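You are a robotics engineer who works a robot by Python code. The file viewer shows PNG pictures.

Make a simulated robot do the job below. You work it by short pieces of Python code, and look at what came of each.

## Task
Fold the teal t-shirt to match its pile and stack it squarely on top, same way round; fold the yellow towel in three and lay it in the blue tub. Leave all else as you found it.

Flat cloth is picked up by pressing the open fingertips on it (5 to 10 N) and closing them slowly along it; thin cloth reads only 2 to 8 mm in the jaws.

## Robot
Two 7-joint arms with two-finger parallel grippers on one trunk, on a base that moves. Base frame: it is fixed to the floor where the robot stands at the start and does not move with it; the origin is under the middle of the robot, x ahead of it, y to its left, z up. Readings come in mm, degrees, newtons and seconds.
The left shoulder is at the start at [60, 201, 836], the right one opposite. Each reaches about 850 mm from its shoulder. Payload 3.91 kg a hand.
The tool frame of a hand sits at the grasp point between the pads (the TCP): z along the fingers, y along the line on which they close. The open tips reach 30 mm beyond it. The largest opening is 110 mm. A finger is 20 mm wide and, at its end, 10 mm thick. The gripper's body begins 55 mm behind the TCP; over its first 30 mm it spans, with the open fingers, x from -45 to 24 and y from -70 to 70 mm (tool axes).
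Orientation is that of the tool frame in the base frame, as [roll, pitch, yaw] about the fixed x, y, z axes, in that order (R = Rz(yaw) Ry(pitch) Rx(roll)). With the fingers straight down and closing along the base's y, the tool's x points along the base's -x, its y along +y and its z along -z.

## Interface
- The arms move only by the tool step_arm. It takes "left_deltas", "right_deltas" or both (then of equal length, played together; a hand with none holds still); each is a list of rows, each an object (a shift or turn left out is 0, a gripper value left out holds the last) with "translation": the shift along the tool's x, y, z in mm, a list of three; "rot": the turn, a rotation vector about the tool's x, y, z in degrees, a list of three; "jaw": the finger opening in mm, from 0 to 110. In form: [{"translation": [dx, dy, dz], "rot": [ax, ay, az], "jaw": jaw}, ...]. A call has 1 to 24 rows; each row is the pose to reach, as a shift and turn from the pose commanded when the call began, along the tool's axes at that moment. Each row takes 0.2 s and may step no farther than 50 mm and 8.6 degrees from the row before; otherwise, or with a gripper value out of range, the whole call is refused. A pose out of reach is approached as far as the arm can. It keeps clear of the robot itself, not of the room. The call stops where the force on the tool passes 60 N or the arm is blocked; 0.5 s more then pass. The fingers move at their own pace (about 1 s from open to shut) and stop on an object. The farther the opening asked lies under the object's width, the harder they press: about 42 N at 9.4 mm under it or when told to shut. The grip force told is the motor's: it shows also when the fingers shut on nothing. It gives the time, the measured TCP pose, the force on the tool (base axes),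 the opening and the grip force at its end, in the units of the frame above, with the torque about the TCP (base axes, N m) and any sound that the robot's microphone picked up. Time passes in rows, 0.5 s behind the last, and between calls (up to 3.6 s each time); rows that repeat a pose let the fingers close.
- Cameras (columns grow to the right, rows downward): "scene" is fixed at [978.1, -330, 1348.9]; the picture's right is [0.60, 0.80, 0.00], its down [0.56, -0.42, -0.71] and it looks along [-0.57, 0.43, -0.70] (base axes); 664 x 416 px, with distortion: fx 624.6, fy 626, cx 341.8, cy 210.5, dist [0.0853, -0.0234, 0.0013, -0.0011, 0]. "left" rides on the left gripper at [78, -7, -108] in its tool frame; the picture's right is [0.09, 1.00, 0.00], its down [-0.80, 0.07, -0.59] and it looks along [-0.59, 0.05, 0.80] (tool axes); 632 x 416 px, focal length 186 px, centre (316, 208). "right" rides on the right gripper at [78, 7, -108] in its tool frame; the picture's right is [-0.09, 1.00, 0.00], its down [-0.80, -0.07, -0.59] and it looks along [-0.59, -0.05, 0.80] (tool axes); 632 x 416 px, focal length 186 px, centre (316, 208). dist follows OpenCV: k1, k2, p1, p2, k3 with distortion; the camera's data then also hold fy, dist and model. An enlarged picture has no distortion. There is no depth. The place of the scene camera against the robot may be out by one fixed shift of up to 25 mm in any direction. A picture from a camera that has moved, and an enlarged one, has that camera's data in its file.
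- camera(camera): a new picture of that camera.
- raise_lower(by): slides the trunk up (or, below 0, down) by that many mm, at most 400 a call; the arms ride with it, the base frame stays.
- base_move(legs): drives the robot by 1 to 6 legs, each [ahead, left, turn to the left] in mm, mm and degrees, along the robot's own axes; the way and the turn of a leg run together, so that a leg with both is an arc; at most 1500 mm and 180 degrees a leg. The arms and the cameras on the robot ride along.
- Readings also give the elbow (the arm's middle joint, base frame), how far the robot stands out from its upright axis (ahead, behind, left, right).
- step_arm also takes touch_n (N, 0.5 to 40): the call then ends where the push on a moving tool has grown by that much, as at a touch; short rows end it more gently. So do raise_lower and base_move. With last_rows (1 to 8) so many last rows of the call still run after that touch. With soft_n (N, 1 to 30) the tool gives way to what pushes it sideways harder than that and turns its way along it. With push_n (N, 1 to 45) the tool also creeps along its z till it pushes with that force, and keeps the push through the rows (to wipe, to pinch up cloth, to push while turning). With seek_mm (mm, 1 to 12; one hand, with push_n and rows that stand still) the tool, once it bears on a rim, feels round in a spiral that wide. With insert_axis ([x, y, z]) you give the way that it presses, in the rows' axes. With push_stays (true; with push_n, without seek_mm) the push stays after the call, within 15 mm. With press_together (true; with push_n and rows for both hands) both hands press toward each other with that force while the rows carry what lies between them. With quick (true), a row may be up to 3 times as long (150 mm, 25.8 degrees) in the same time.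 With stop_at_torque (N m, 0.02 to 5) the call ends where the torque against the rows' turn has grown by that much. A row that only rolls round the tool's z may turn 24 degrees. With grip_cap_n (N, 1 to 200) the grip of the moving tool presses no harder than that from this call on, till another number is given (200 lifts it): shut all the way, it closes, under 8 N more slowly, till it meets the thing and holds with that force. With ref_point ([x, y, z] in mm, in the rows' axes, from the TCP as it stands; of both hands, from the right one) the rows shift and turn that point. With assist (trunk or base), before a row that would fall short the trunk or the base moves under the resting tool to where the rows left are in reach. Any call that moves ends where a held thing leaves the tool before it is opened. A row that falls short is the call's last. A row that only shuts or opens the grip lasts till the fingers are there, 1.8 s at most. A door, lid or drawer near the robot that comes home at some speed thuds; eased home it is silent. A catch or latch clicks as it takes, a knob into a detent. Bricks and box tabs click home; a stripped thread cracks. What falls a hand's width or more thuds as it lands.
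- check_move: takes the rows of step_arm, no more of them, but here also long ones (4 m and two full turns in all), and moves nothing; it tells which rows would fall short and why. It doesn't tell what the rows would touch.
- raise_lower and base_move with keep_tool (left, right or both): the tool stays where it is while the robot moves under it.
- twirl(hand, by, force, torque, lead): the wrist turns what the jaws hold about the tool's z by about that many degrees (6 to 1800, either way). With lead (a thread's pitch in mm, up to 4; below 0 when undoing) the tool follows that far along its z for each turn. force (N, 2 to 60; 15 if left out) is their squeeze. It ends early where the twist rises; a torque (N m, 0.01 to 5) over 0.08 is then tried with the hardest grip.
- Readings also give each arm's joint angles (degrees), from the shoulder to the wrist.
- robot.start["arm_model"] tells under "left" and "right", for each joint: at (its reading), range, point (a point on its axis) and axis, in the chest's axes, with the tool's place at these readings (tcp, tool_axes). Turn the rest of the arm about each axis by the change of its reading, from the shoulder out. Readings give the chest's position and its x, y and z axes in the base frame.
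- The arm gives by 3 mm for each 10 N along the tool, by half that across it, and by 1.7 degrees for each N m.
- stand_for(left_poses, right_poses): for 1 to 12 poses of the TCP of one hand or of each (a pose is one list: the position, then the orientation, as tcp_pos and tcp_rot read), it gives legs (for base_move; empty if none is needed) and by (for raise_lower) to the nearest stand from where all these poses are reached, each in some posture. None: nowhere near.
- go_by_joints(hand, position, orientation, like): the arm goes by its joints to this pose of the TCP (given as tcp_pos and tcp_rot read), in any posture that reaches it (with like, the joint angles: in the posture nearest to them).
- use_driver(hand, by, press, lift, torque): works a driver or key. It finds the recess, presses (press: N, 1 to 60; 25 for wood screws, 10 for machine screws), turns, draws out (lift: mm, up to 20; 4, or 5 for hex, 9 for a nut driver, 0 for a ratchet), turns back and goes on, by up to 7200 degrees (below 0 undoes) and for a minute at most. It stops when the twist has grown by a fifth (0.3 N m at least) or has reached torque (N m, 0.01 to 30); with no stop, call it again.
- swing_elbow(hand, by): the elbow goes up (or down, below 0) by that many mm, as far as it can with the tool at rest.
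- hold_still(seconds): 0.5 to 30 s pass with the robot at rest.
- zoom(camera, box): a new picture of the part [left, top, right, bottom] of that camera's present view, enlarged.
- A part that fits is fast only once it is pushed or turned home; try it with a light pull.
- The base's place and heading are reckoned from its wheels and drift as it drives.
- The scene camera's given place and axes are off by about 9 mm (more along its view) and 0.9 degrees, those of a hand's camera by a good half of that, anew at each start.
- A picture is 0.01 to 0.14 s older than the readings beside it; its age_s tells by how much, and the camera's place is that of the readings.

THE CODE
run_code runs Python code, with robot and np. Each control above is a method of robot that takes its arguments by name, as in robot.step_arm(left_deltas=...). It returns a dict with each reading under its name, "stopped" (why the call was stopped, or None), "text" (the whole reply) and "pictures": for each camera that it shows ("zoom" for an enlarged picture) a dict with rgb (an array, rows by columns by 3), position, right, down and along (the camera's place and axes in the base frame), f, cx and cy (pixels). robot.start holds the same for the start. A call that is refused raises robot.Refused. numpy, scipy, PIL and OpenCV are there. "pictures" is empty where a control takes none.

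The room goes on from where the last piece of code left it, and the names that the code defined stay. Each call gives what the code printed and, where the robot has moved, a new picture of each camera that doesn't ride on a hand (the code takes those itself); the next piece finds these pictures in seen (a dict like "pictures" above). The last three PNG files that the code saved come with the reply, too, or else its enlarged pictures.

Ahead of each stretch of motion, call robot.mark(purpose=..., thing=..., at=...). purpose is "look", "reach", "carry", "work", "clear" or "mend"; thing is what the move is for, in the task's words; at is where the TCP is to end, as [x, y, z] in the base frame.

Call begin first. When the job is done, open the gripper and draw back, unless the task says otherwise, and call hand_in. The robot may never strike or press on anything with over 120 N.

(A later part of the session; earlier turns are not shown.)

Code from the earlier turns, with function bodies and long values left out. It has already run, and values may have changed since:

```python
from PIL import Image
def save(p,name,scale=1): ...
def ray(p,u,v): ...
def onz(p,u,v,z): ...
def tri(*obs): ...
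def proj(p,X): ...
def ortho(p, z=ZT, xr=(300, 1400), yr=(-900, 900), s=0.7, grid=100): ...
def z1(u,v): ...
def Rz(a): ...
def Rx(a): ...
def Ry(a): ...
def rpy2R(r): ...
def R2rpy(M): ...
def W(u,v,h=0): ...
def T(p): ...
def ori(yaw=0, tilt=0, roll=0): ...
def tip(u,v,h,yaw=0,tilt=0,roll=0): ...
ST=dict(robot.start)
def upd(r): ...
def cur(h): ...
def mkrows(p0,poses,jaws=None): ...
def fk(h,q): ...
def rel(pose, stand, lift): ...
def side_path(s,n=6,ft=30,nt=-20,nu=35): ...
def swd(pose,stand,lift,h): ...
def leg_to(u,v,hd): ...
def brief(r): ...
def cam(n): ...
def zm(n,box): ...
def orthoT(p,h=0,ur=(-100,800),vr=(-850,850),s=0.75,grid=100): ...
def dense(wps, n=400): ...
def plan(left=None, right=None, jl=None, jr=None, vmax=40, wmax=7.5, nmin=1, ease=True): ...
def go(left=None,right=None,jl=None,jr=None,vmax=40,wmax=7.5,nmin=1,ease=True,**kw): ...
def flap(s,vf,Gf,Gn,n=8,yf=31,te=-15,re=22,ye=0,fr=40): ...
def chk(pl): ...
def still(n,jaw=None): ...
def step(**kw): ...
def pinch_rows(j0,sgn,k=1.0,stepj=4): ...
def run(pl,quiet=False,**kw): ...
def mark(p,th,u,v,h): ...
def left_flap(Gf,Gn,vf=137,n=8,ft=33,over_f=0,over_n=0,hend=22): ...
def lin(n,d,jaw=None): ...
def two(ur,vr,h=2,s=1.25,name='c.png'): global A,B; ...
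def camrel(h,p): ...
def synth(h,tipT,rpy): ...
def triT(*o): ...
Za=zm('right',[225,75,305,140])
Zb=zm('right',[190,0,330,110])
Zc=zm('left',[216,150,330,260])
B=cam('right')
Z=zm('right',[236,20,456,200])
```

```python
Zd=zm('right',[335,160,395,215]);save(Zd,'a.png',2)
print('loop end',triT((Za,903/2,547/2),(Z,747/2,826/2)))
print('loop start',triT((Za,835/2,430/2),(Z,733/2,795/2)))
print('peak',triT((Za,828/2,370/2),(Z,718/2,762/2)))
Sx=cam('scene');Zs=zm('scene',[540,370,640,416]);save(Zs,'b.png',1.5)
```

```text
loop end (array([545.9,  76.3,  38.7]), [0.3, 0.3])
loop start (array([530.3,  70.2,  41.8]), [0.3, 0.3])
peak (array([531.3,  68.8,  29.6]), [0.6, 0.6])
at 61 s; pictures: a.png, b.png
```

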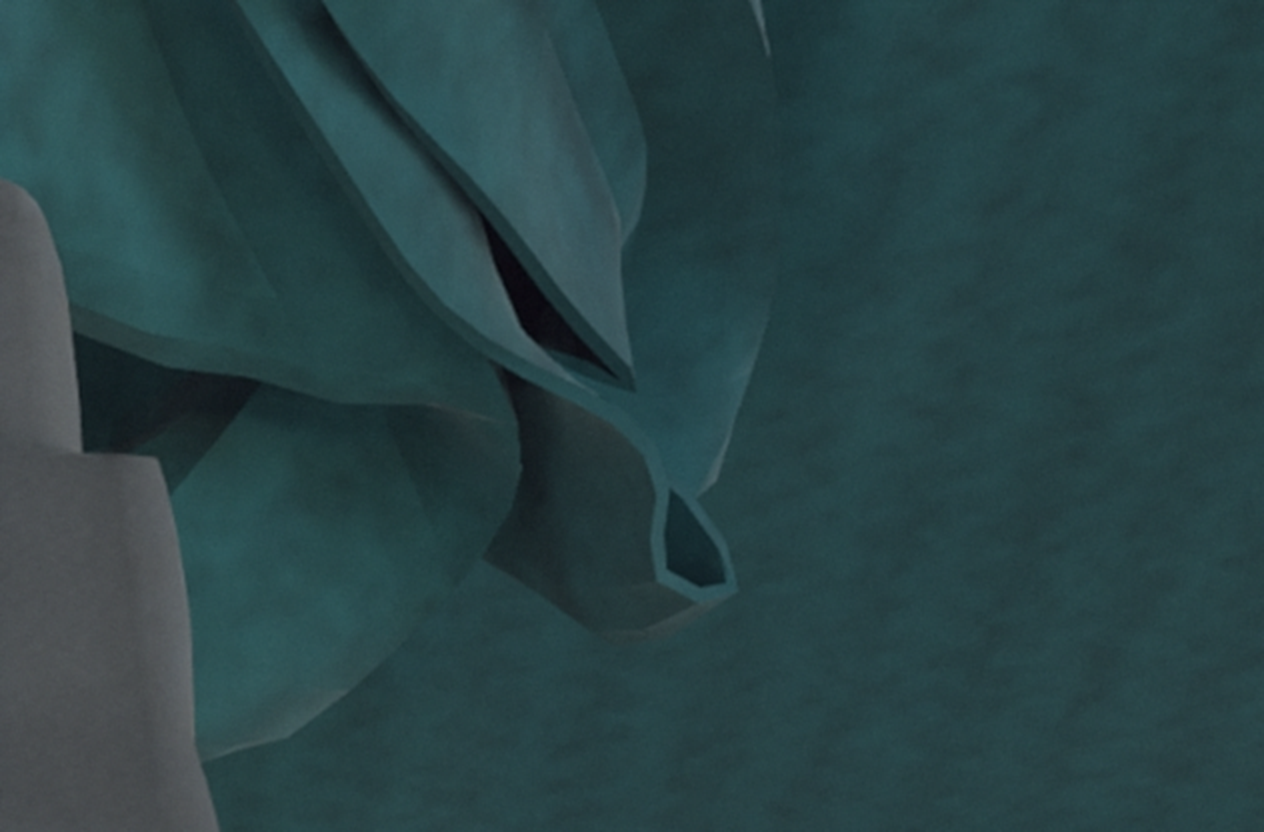

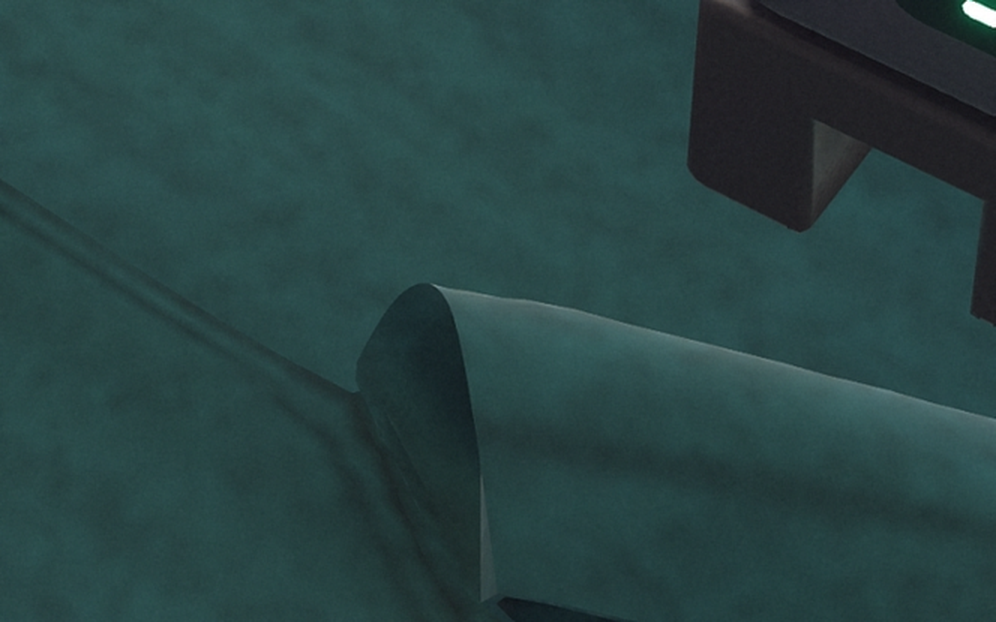

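```python
r=go(None,[tip(530,70,66,20,22),tip(547,76.5,27,20,22)],jr=26,vmax=25,quiet=True)
Z=zm('right',[266,120,366,220]);save(Z,'a.png',1.5)
r=step(right_deltas=[{'jaw':j} for j in (18,12,0,0,0)])
Z=zm('right',[266,120,366,220]);save(Z,'b.png',1.5)
if ST['right_finger_gap']>1.5:
    r=go(None,[tip(548,60,80,15,22),tip(545,0,140,5,22),tip(542,-60,185,-10,22)],jr=0,vmax=20,wmax=4)
    B=cam('right');save(B,'c.png',2)
```

```text
NOTE ['left_mean force: [0.02, 0.66, -0.26]', 'right_mean force: [-0.27, -0.26, 0.53]']
t 64.9 stopped None base [230.2, 70.8, 22.3] chest z 1065.4
  left tip(T) [ 59.7 233.4  56.7] rot [180.0, -20.1, -172.1] F [0.1, 0.7, -0.4] gap 40.0 grip 0.0 q [-26.0, 51.1, 5.1, 114.2, -19.9, 46.6, 37.4]
  right tip(T) [547.1  76.4  27.1] rot [179.7, 21.8, -152.1] F [-0.5, -0.1, 0.5] gap 1.6 grip 41.9 q [-2.7, 67.4, -21.1, 57.9, 7.2, 33.0, -16.7]
t 68.5 stopped None base [230.2, 70.8, 22.3] chest z 1066.2
  left tip(T) [ 59.8 233.3  56.6] rot [180.0, -20.1, -172.1] F [-0.2, 0.7, -0.3] gap 40.0 grip 0.0 q [-26.0, 51.3, 5.1, 114.1, -19.9, 46.5, 37.4]
  right tip(T) [540.7 -58.6 184.3] rot [179.9, 22.1, 177.7] F [-0.4, -0.3, -0.2] gap 1.6 grip 41.7 q [-8.7, 50.4, -38.6, 62.4, 8.1, 46.1, 5.6]
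at 69 s; pictures: scene, a.png, b.png, c.png
```

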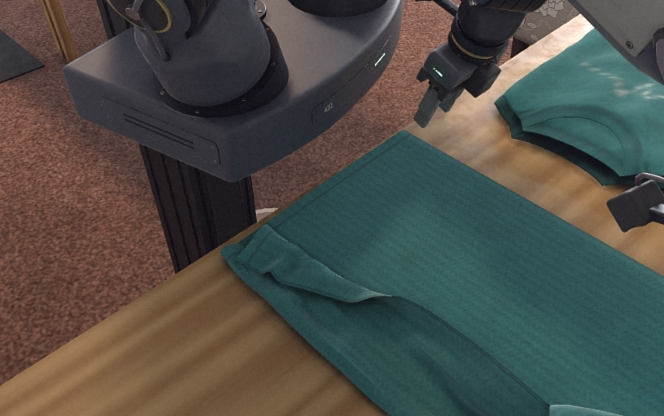

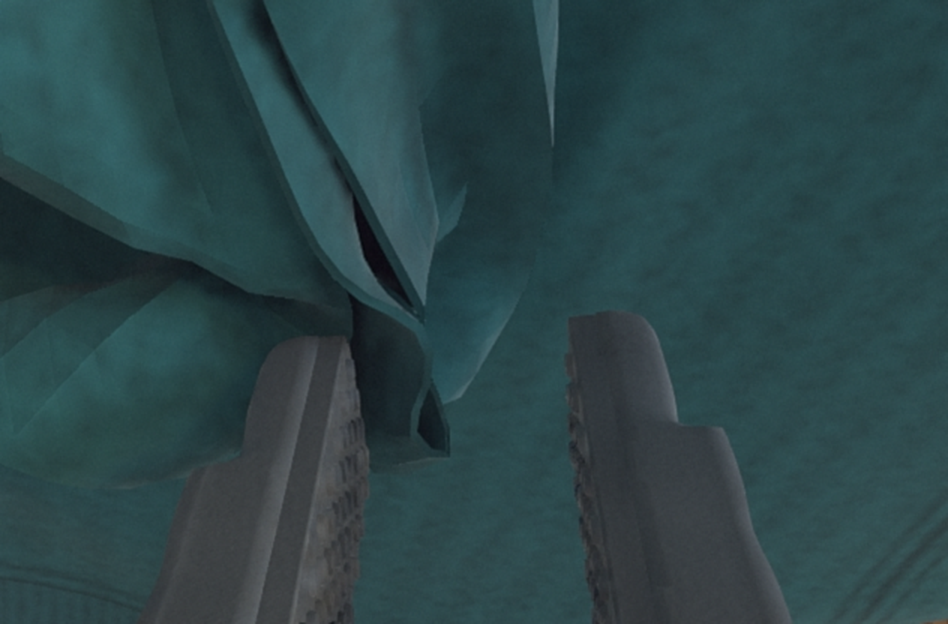

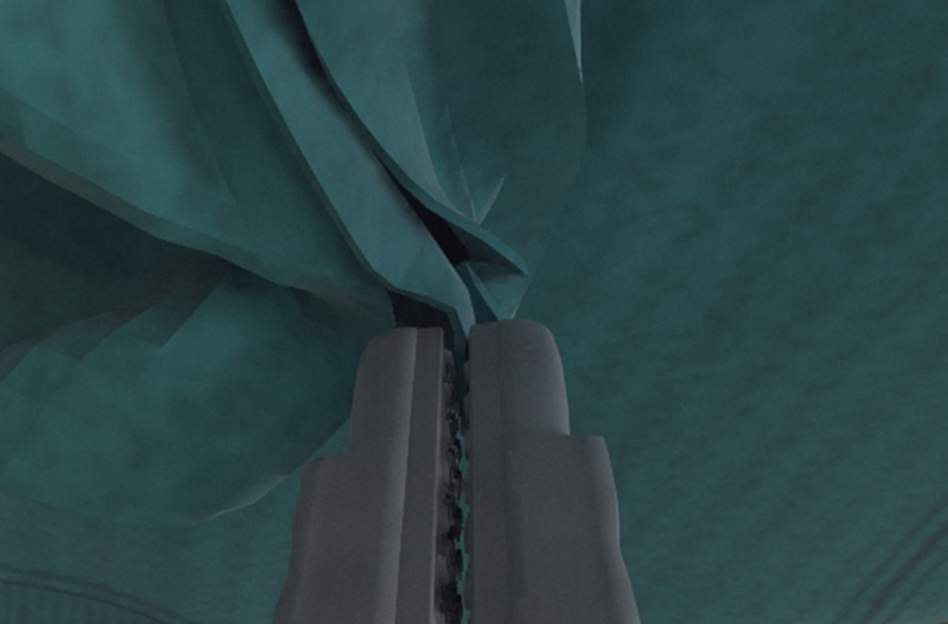

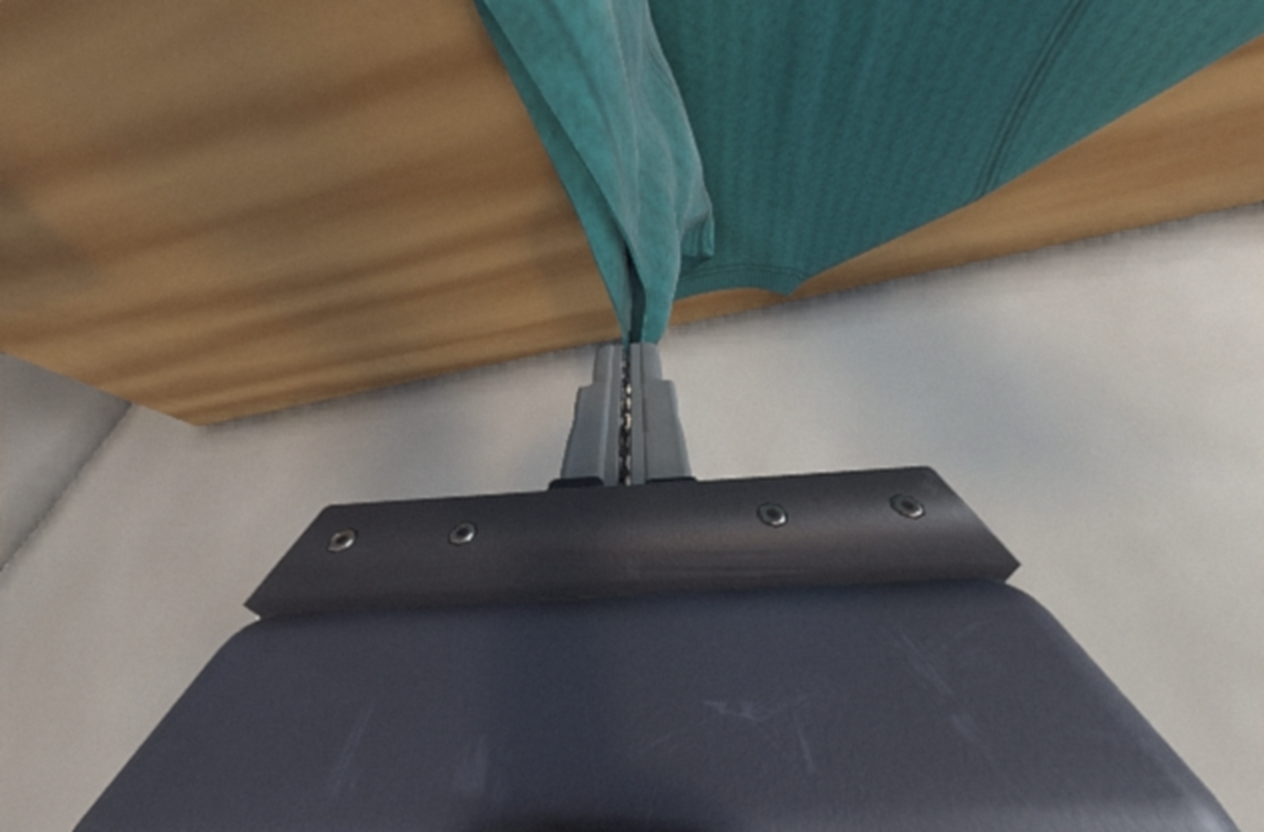

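```python
Z=zm('right',[206,0,406,180]);save(Z,'a.png',2)
orthoT([B,Z],h=2,ur=(370,720),vr=(-200,150),s=2.6,grid=25).save('c.png')
Zs=zm('scene',[364,236,664,416]);save(Zs,'b.png',1.5)
```

```text
at 69 s; pictures: a.png, c.png, b.png
```

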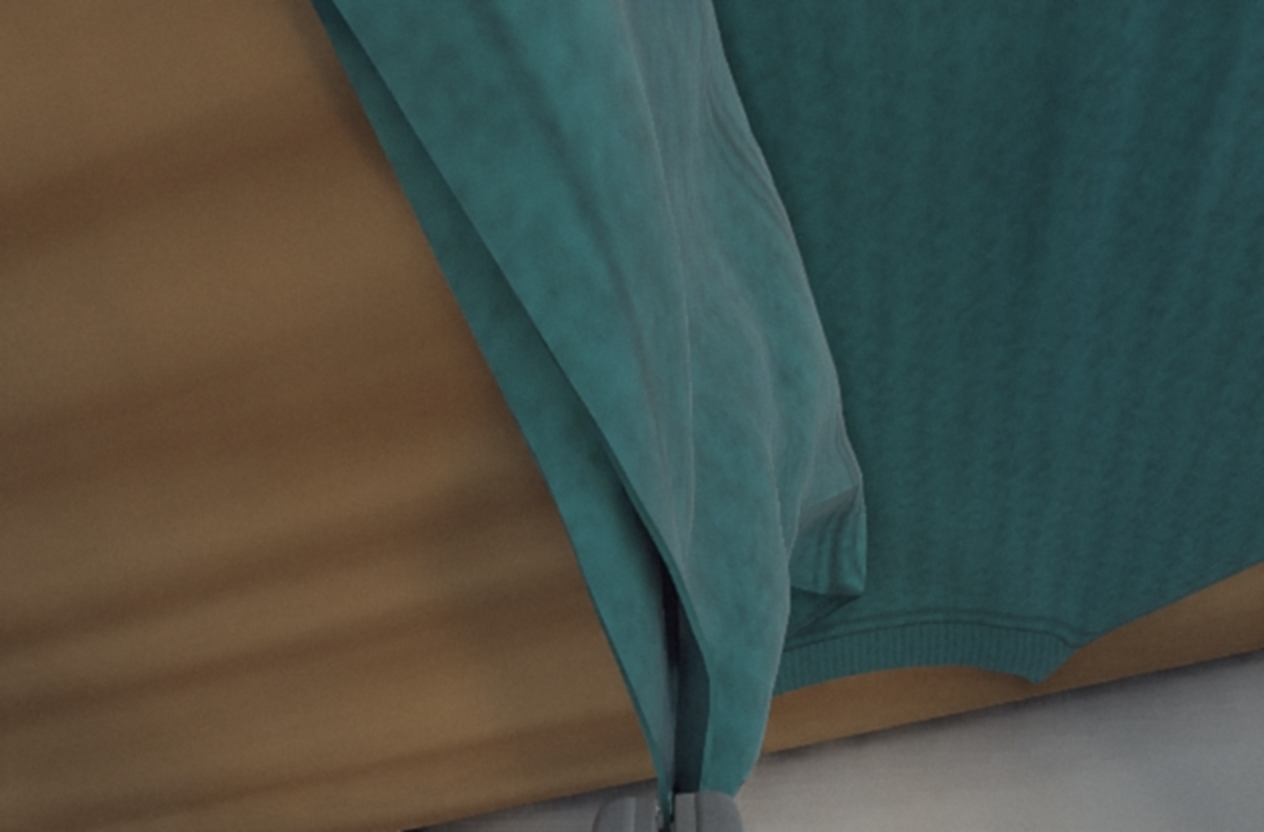

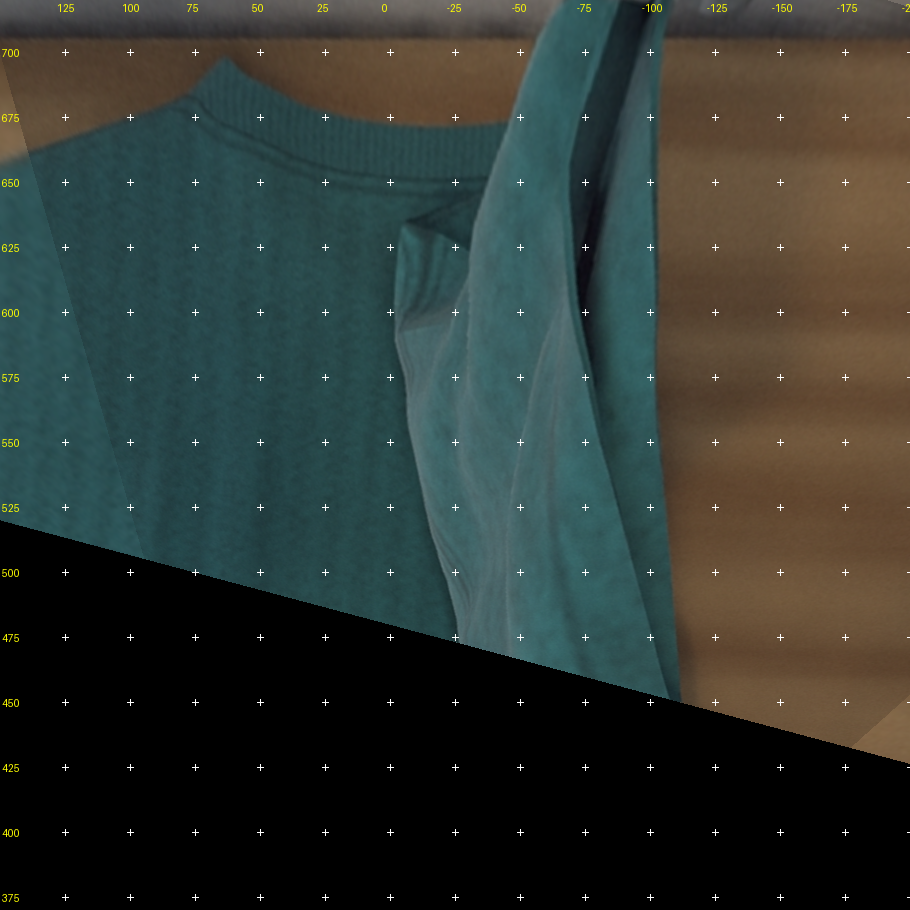

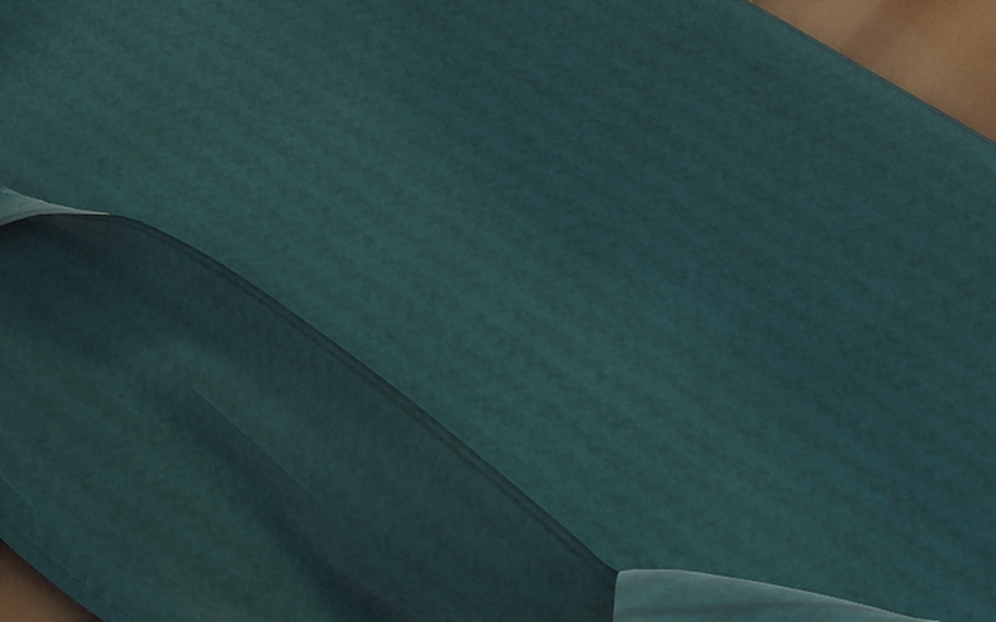

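```python
r=go(None,[tip(542,-130,222,-18,22),tip(542,-190,222,-25,22)],jr=0,vmax=20,wmax=4)
B=cam('right');save(B,'a.png',2)
Z=zm('right',[236,0,456,180]);save(Z,'b.png',2)
orthoT([B,Z],h=2,ur=(370,720),vr=(-250,150),s=2.6,grid=25).save('c.png')
```

```text
t 71.3 stopped None base [230.2, 70.8, 22.3] chest z 1066.2
  left tip(T) [ 59.9 233.   56.7] rot [180.0, -20.1, -172.1] F [-0.1, 0.5, -0.3] gap 40.0 grip 0.1 q [-26.0, 51.3, 5.1, 114.1, -19.9, 46.5, 37.3]
  right tip(T) [ 541.  -190.7  223.1] rot [-179.9, 22.2, 162.5] F [-0.4, -0.1, 0.0] gap 1.6 grip 42.3 q [1.5, 47.9, -42.0, 53.2, 9.0, 54.6, 9.6]
at 72 s; pictures: scene, a.png, b.png, c.png
```

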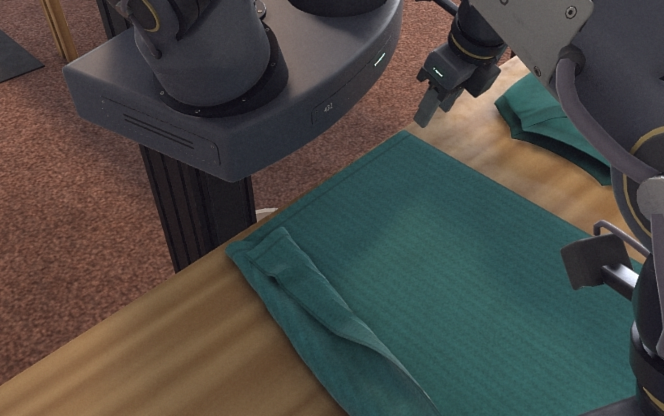

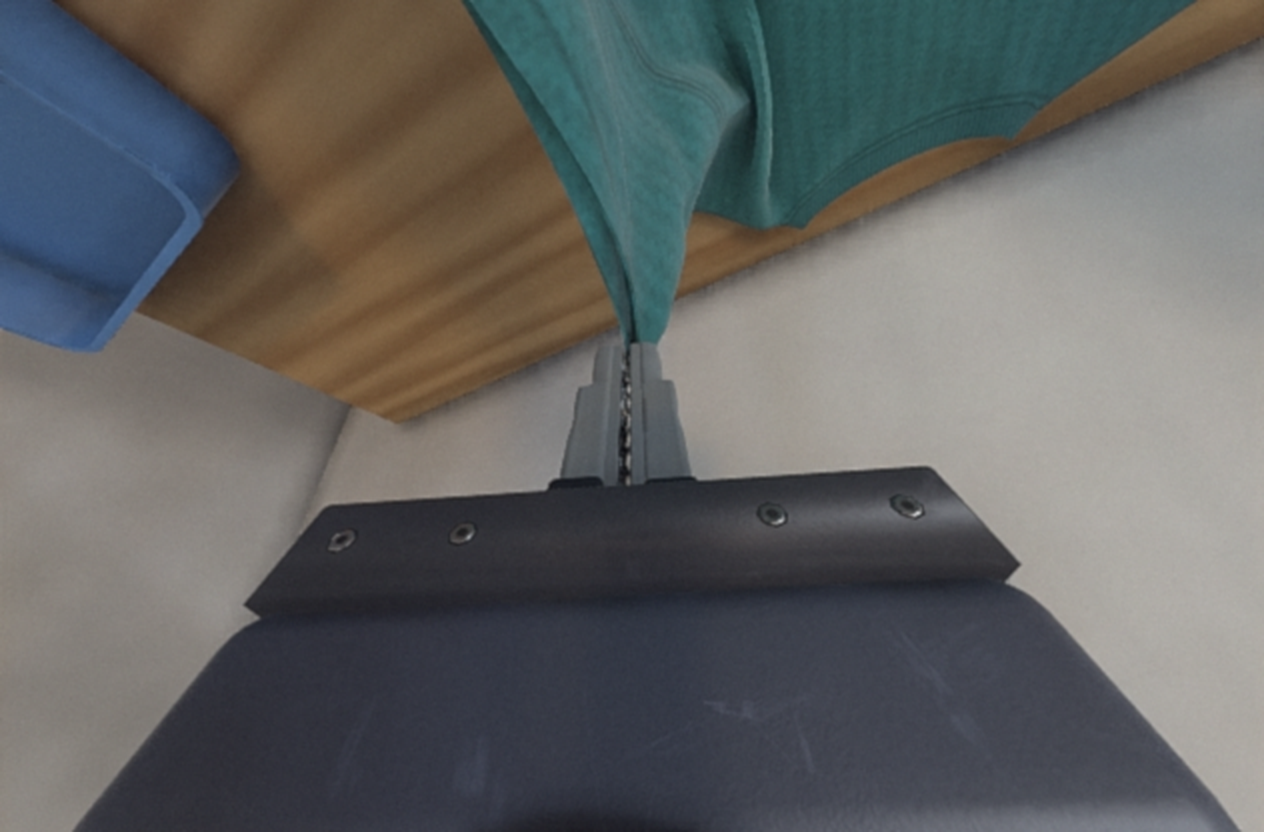

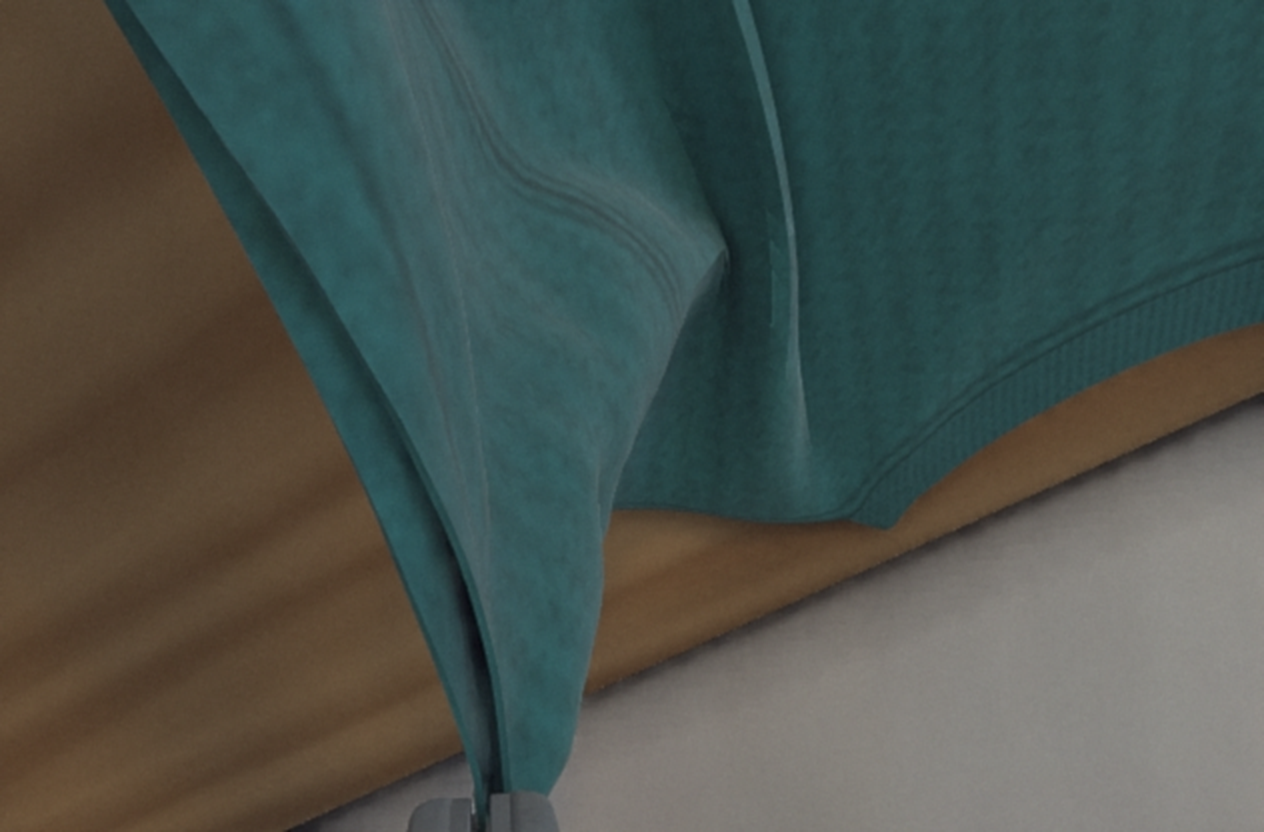

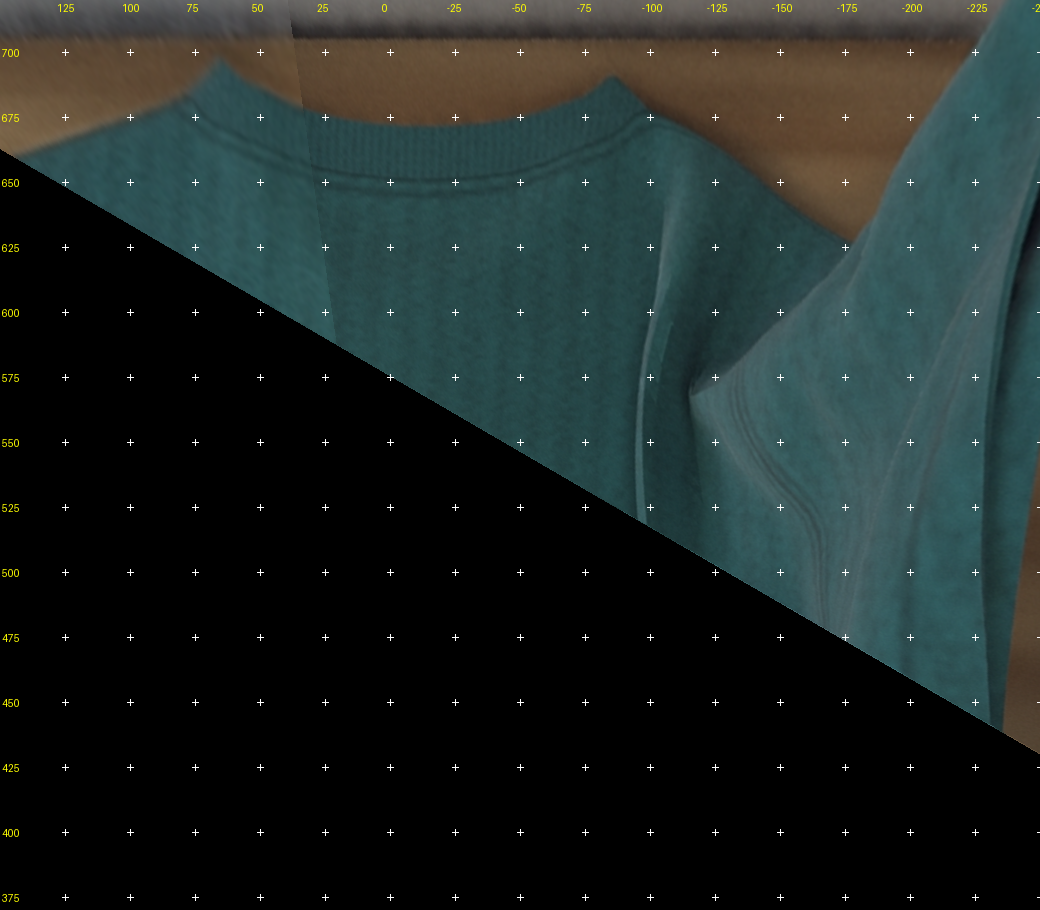

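```python
wp=[tip(536,-140,226,-10,20,0),tip(532,-70,200,15,12,-8),tip(530,-5,145,40,2,-14),tip(530,45,85,60,-8,-17)]
pl=plan(None,wp,jr=0,vmax=22,wmax=6);t=chk(pl);print(t)
if t.startswith('every'):
    r=run(pl)
    B=cam('right');save(B,'a.png',2)
    orthoT([B],h=5,ur=(250,720),vr=(-250,200),s=2.2,grid=50).save('c.png')
```

```text
every row is in reach
t 76.5 stopped None base [230.2, 70.8, 22.3] chest z 1065.4
  left tip(T) [ 59.7 233.5  56.6] rot [180.0, -20.1, -172.1] F [0.0, 0.7, -0.2] gap 40.0 grip 0.0 q [-26.0, 51.1, 5.1, 114.2, -19.9, 46.6, 37.4]
  right tip(T) [530.4  45.2  84.7] rot [-162.8, -7.9, -114.6] F [-0.6, -0.2, 0.0] gap 1.6 grip 41.9 q [-11.2, 70.9, -31.1, 44.7, -10.0, 61.4, -39.5]
at 77 s; pictures: scene, a.png, c.png
```

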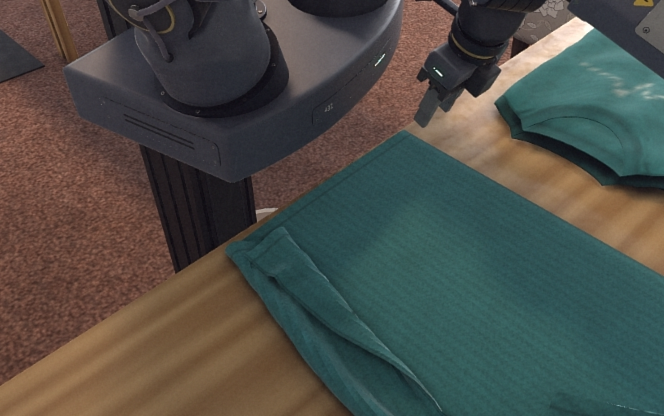

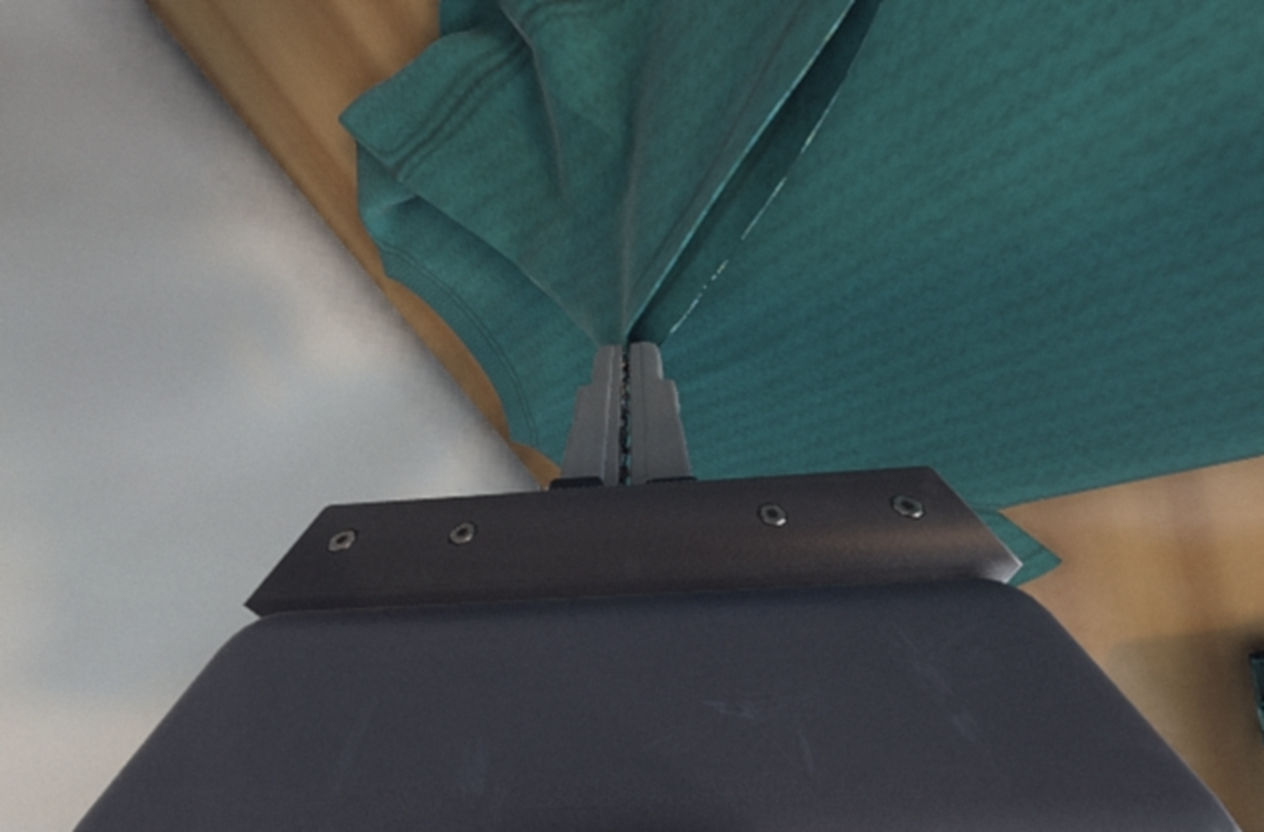

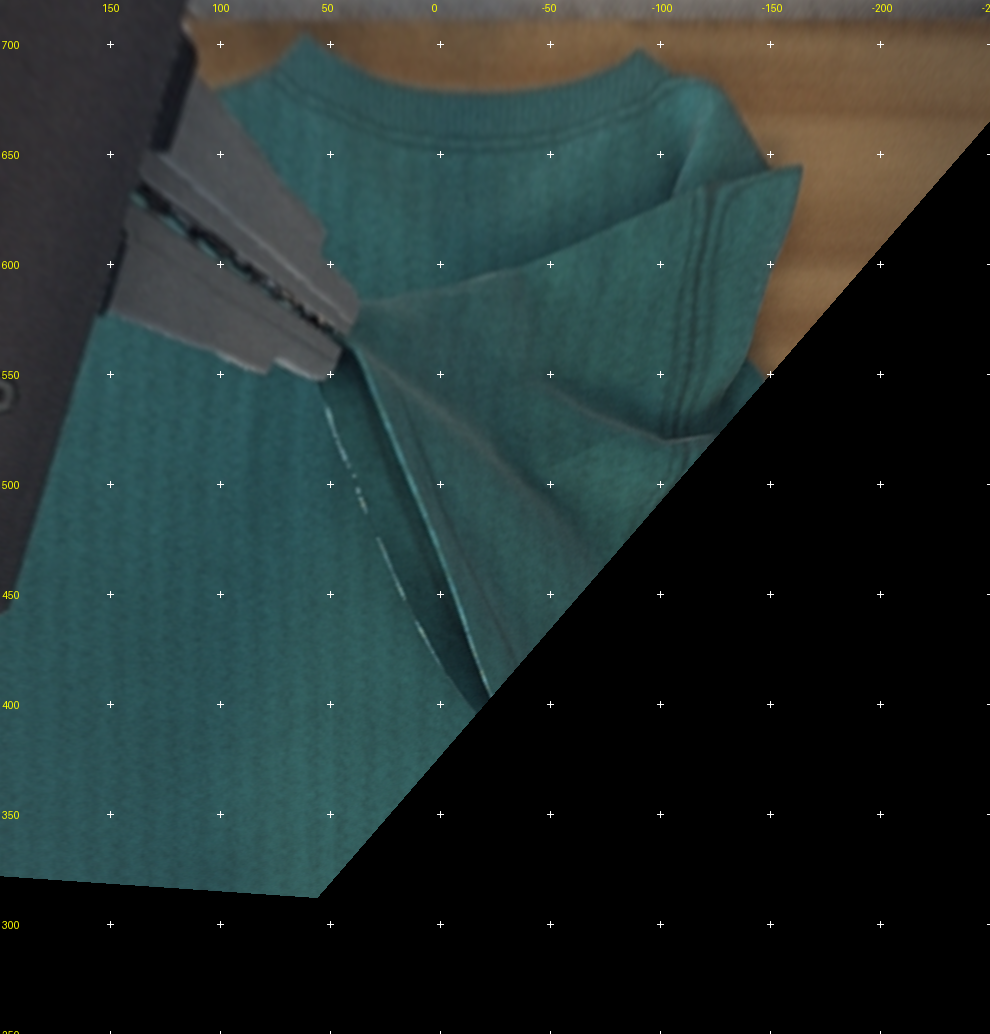

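```python
r=go(None,[tip(533,72,55,70,-15,-17),tip(535,86,24,75,-25,-17)],jr=0,vmax=15,wmax=5)
B=cam('right');save(B,'a.png',2)
a=orthoT([B],h=5,ur=(-50,750),vr=(-250,200),s=1.3,grid=50);b=orthoT(cam('scene'),h=5,ur=(-50,750),vr=(-250,300),s=1.3,grid=50)
im=Image.new('RGB',(a.width+b.width,a.height));im.paste(a,(0,0));im.paste(b,(a.width,0));im.save('c.png')
```

```text
t 78.6 stopped None base [230.2, 70.8, 22.3] chest z 1065.4
  left tip(T) [ 59.6 233.6  56.7] rot [180.0, -20.1, -172.1] F [0.1, 0.7, -0.2] gap 40.0 grip 0.1 q [-26.0, 51.1, 5.1, 114.2, -19.9, 46.6, 37.4]
  right tip(T) [535.4  86.   24.5] rot [-161.2, -23.7, -105.4] F [-1.0, -0.8, 0.7] gap 1.6 grip 42.0 q [-8.6, 93.4, -33.7, 13.3, -16.1, 80.0, -44.2]
at 79 s; pictures: scene, a.png, c.png
```

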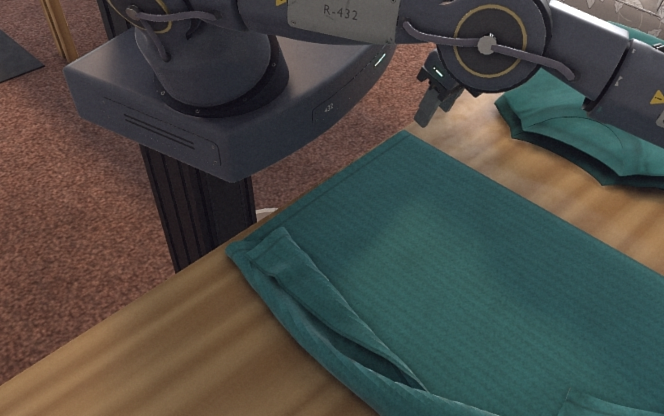

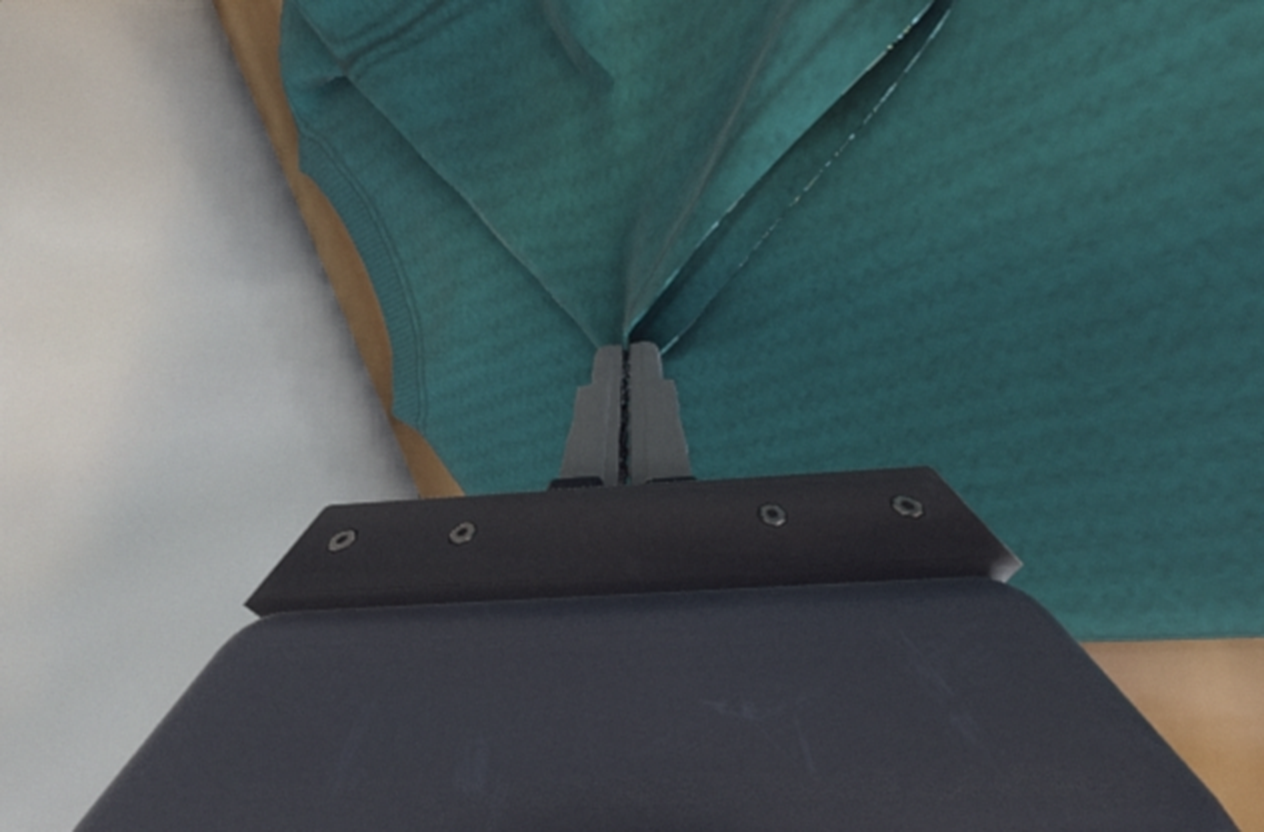

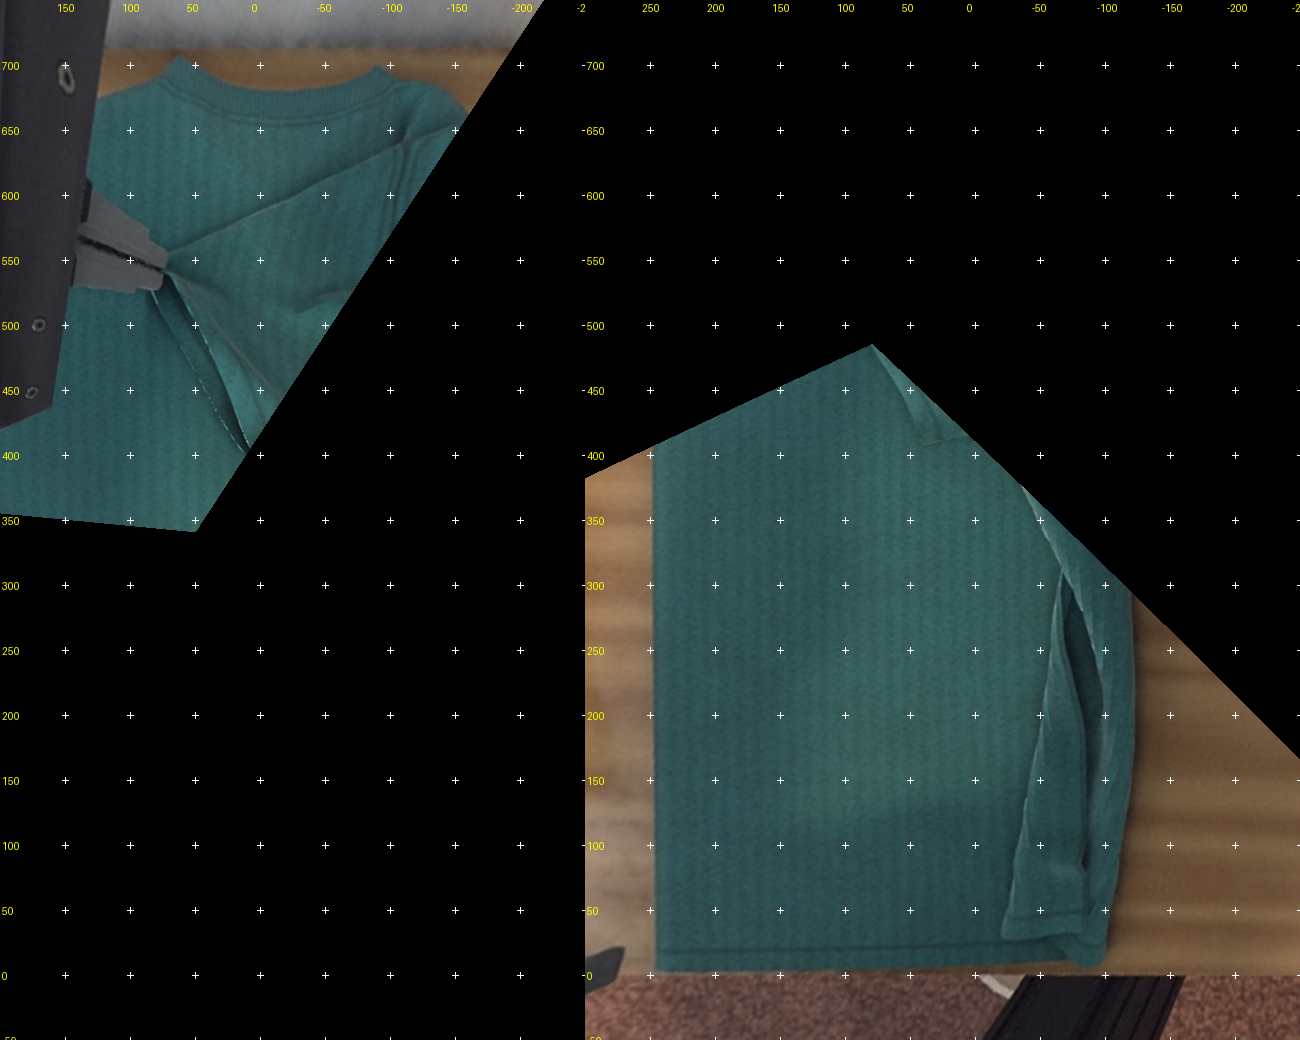

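```python
r=go(None,[tip(533,96,20,75,-18,-20)],jr=0,vmax=10,quiet=True)
r=step(right_deltas=[{'jaw':14},{'jaw':24},{'jaw':30}])
pl=plan(None,[tip(520,108,65,70,-12,-20),tip(420,20,230,20,10,0)],jr=40);r=run(pl,quiet=True)
B1=cam('right')
mark('mend','teal t-shirt, turned-back hem corner',60,-80,40)
pl=plan(None,[tip(200,-70,200,0,0,0),tip(90,-80,90,0,-10,0)],jr=40);print(chk(pl));r=run(pl)
B=cam('right');save(B,'a.png',2)
a=orthoT([B1],h=5,ur=(-50,750),vr=(-250,400),s=1.2,grid=50);b=orthoT(B,h=10,ur=(-50,350),vr=(-200,100),s=2.4,grid=50)
im=Image.new('RGB',(a.width+b.width,a.height));im.paste(a,(0,0));im.paste(b,(a.width,0));im.save('c.png')
Zs=zm('scene',[210,210,470,416]);save(Zs,'b.png',2)
```

```text
NOTE ['left_mean force: [0.0, 0.69, -0.24]', 'right_mean force: [-0.56, -0.28, 0.33]']
t 81.3 stopped None base [230.2, 70.8, 22.3] chest z 1065.4
  left tip(T) [ 59.6 233.6  56.6] rot [180.0, -20.1, -172.1] F [0.1, 0.7, -0.4] gap 40.0 grip 0.0 q [-26.0, 51.1, 5.1, 114.2, -19.9, 46.6, 37.4]
  right tip(T) [532.8  95.7  20.3] rot [-159.3, -17.0, -103.4] F [-0.7, -0.1, 0.2] gap 29.7 grip 0.0 q [-13.7, 84.6, -32.7, 34.9, -15.5, 62.3, -41.4]
every row is in reach
t 87.2 stopped None base [230.2, 70.8, 22.3] chest z 1066.1
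  left tip(T) [ 59.8 233.2  56.7] rot [180.0, -20.1, -172.1] F [0.2, 0.8, -0.2] gap 40.0 grip 0.0 q [-25.9, 51.3, 5.1, 114.0, -19.9, 46.6, 37.3]
  right tip(T) [ 90.3 -79.6  92. ] rot [-179.8, -10.1, -172.4] F [-0.6, -0.7, -0.1] gap 39.7 grip 0.0 q [-23.0, 20.0, -48.5, 138.9, -10.5, 30.0, 1.5]
at 87 s; pictures: scene, a.png, c.png, b.png
```

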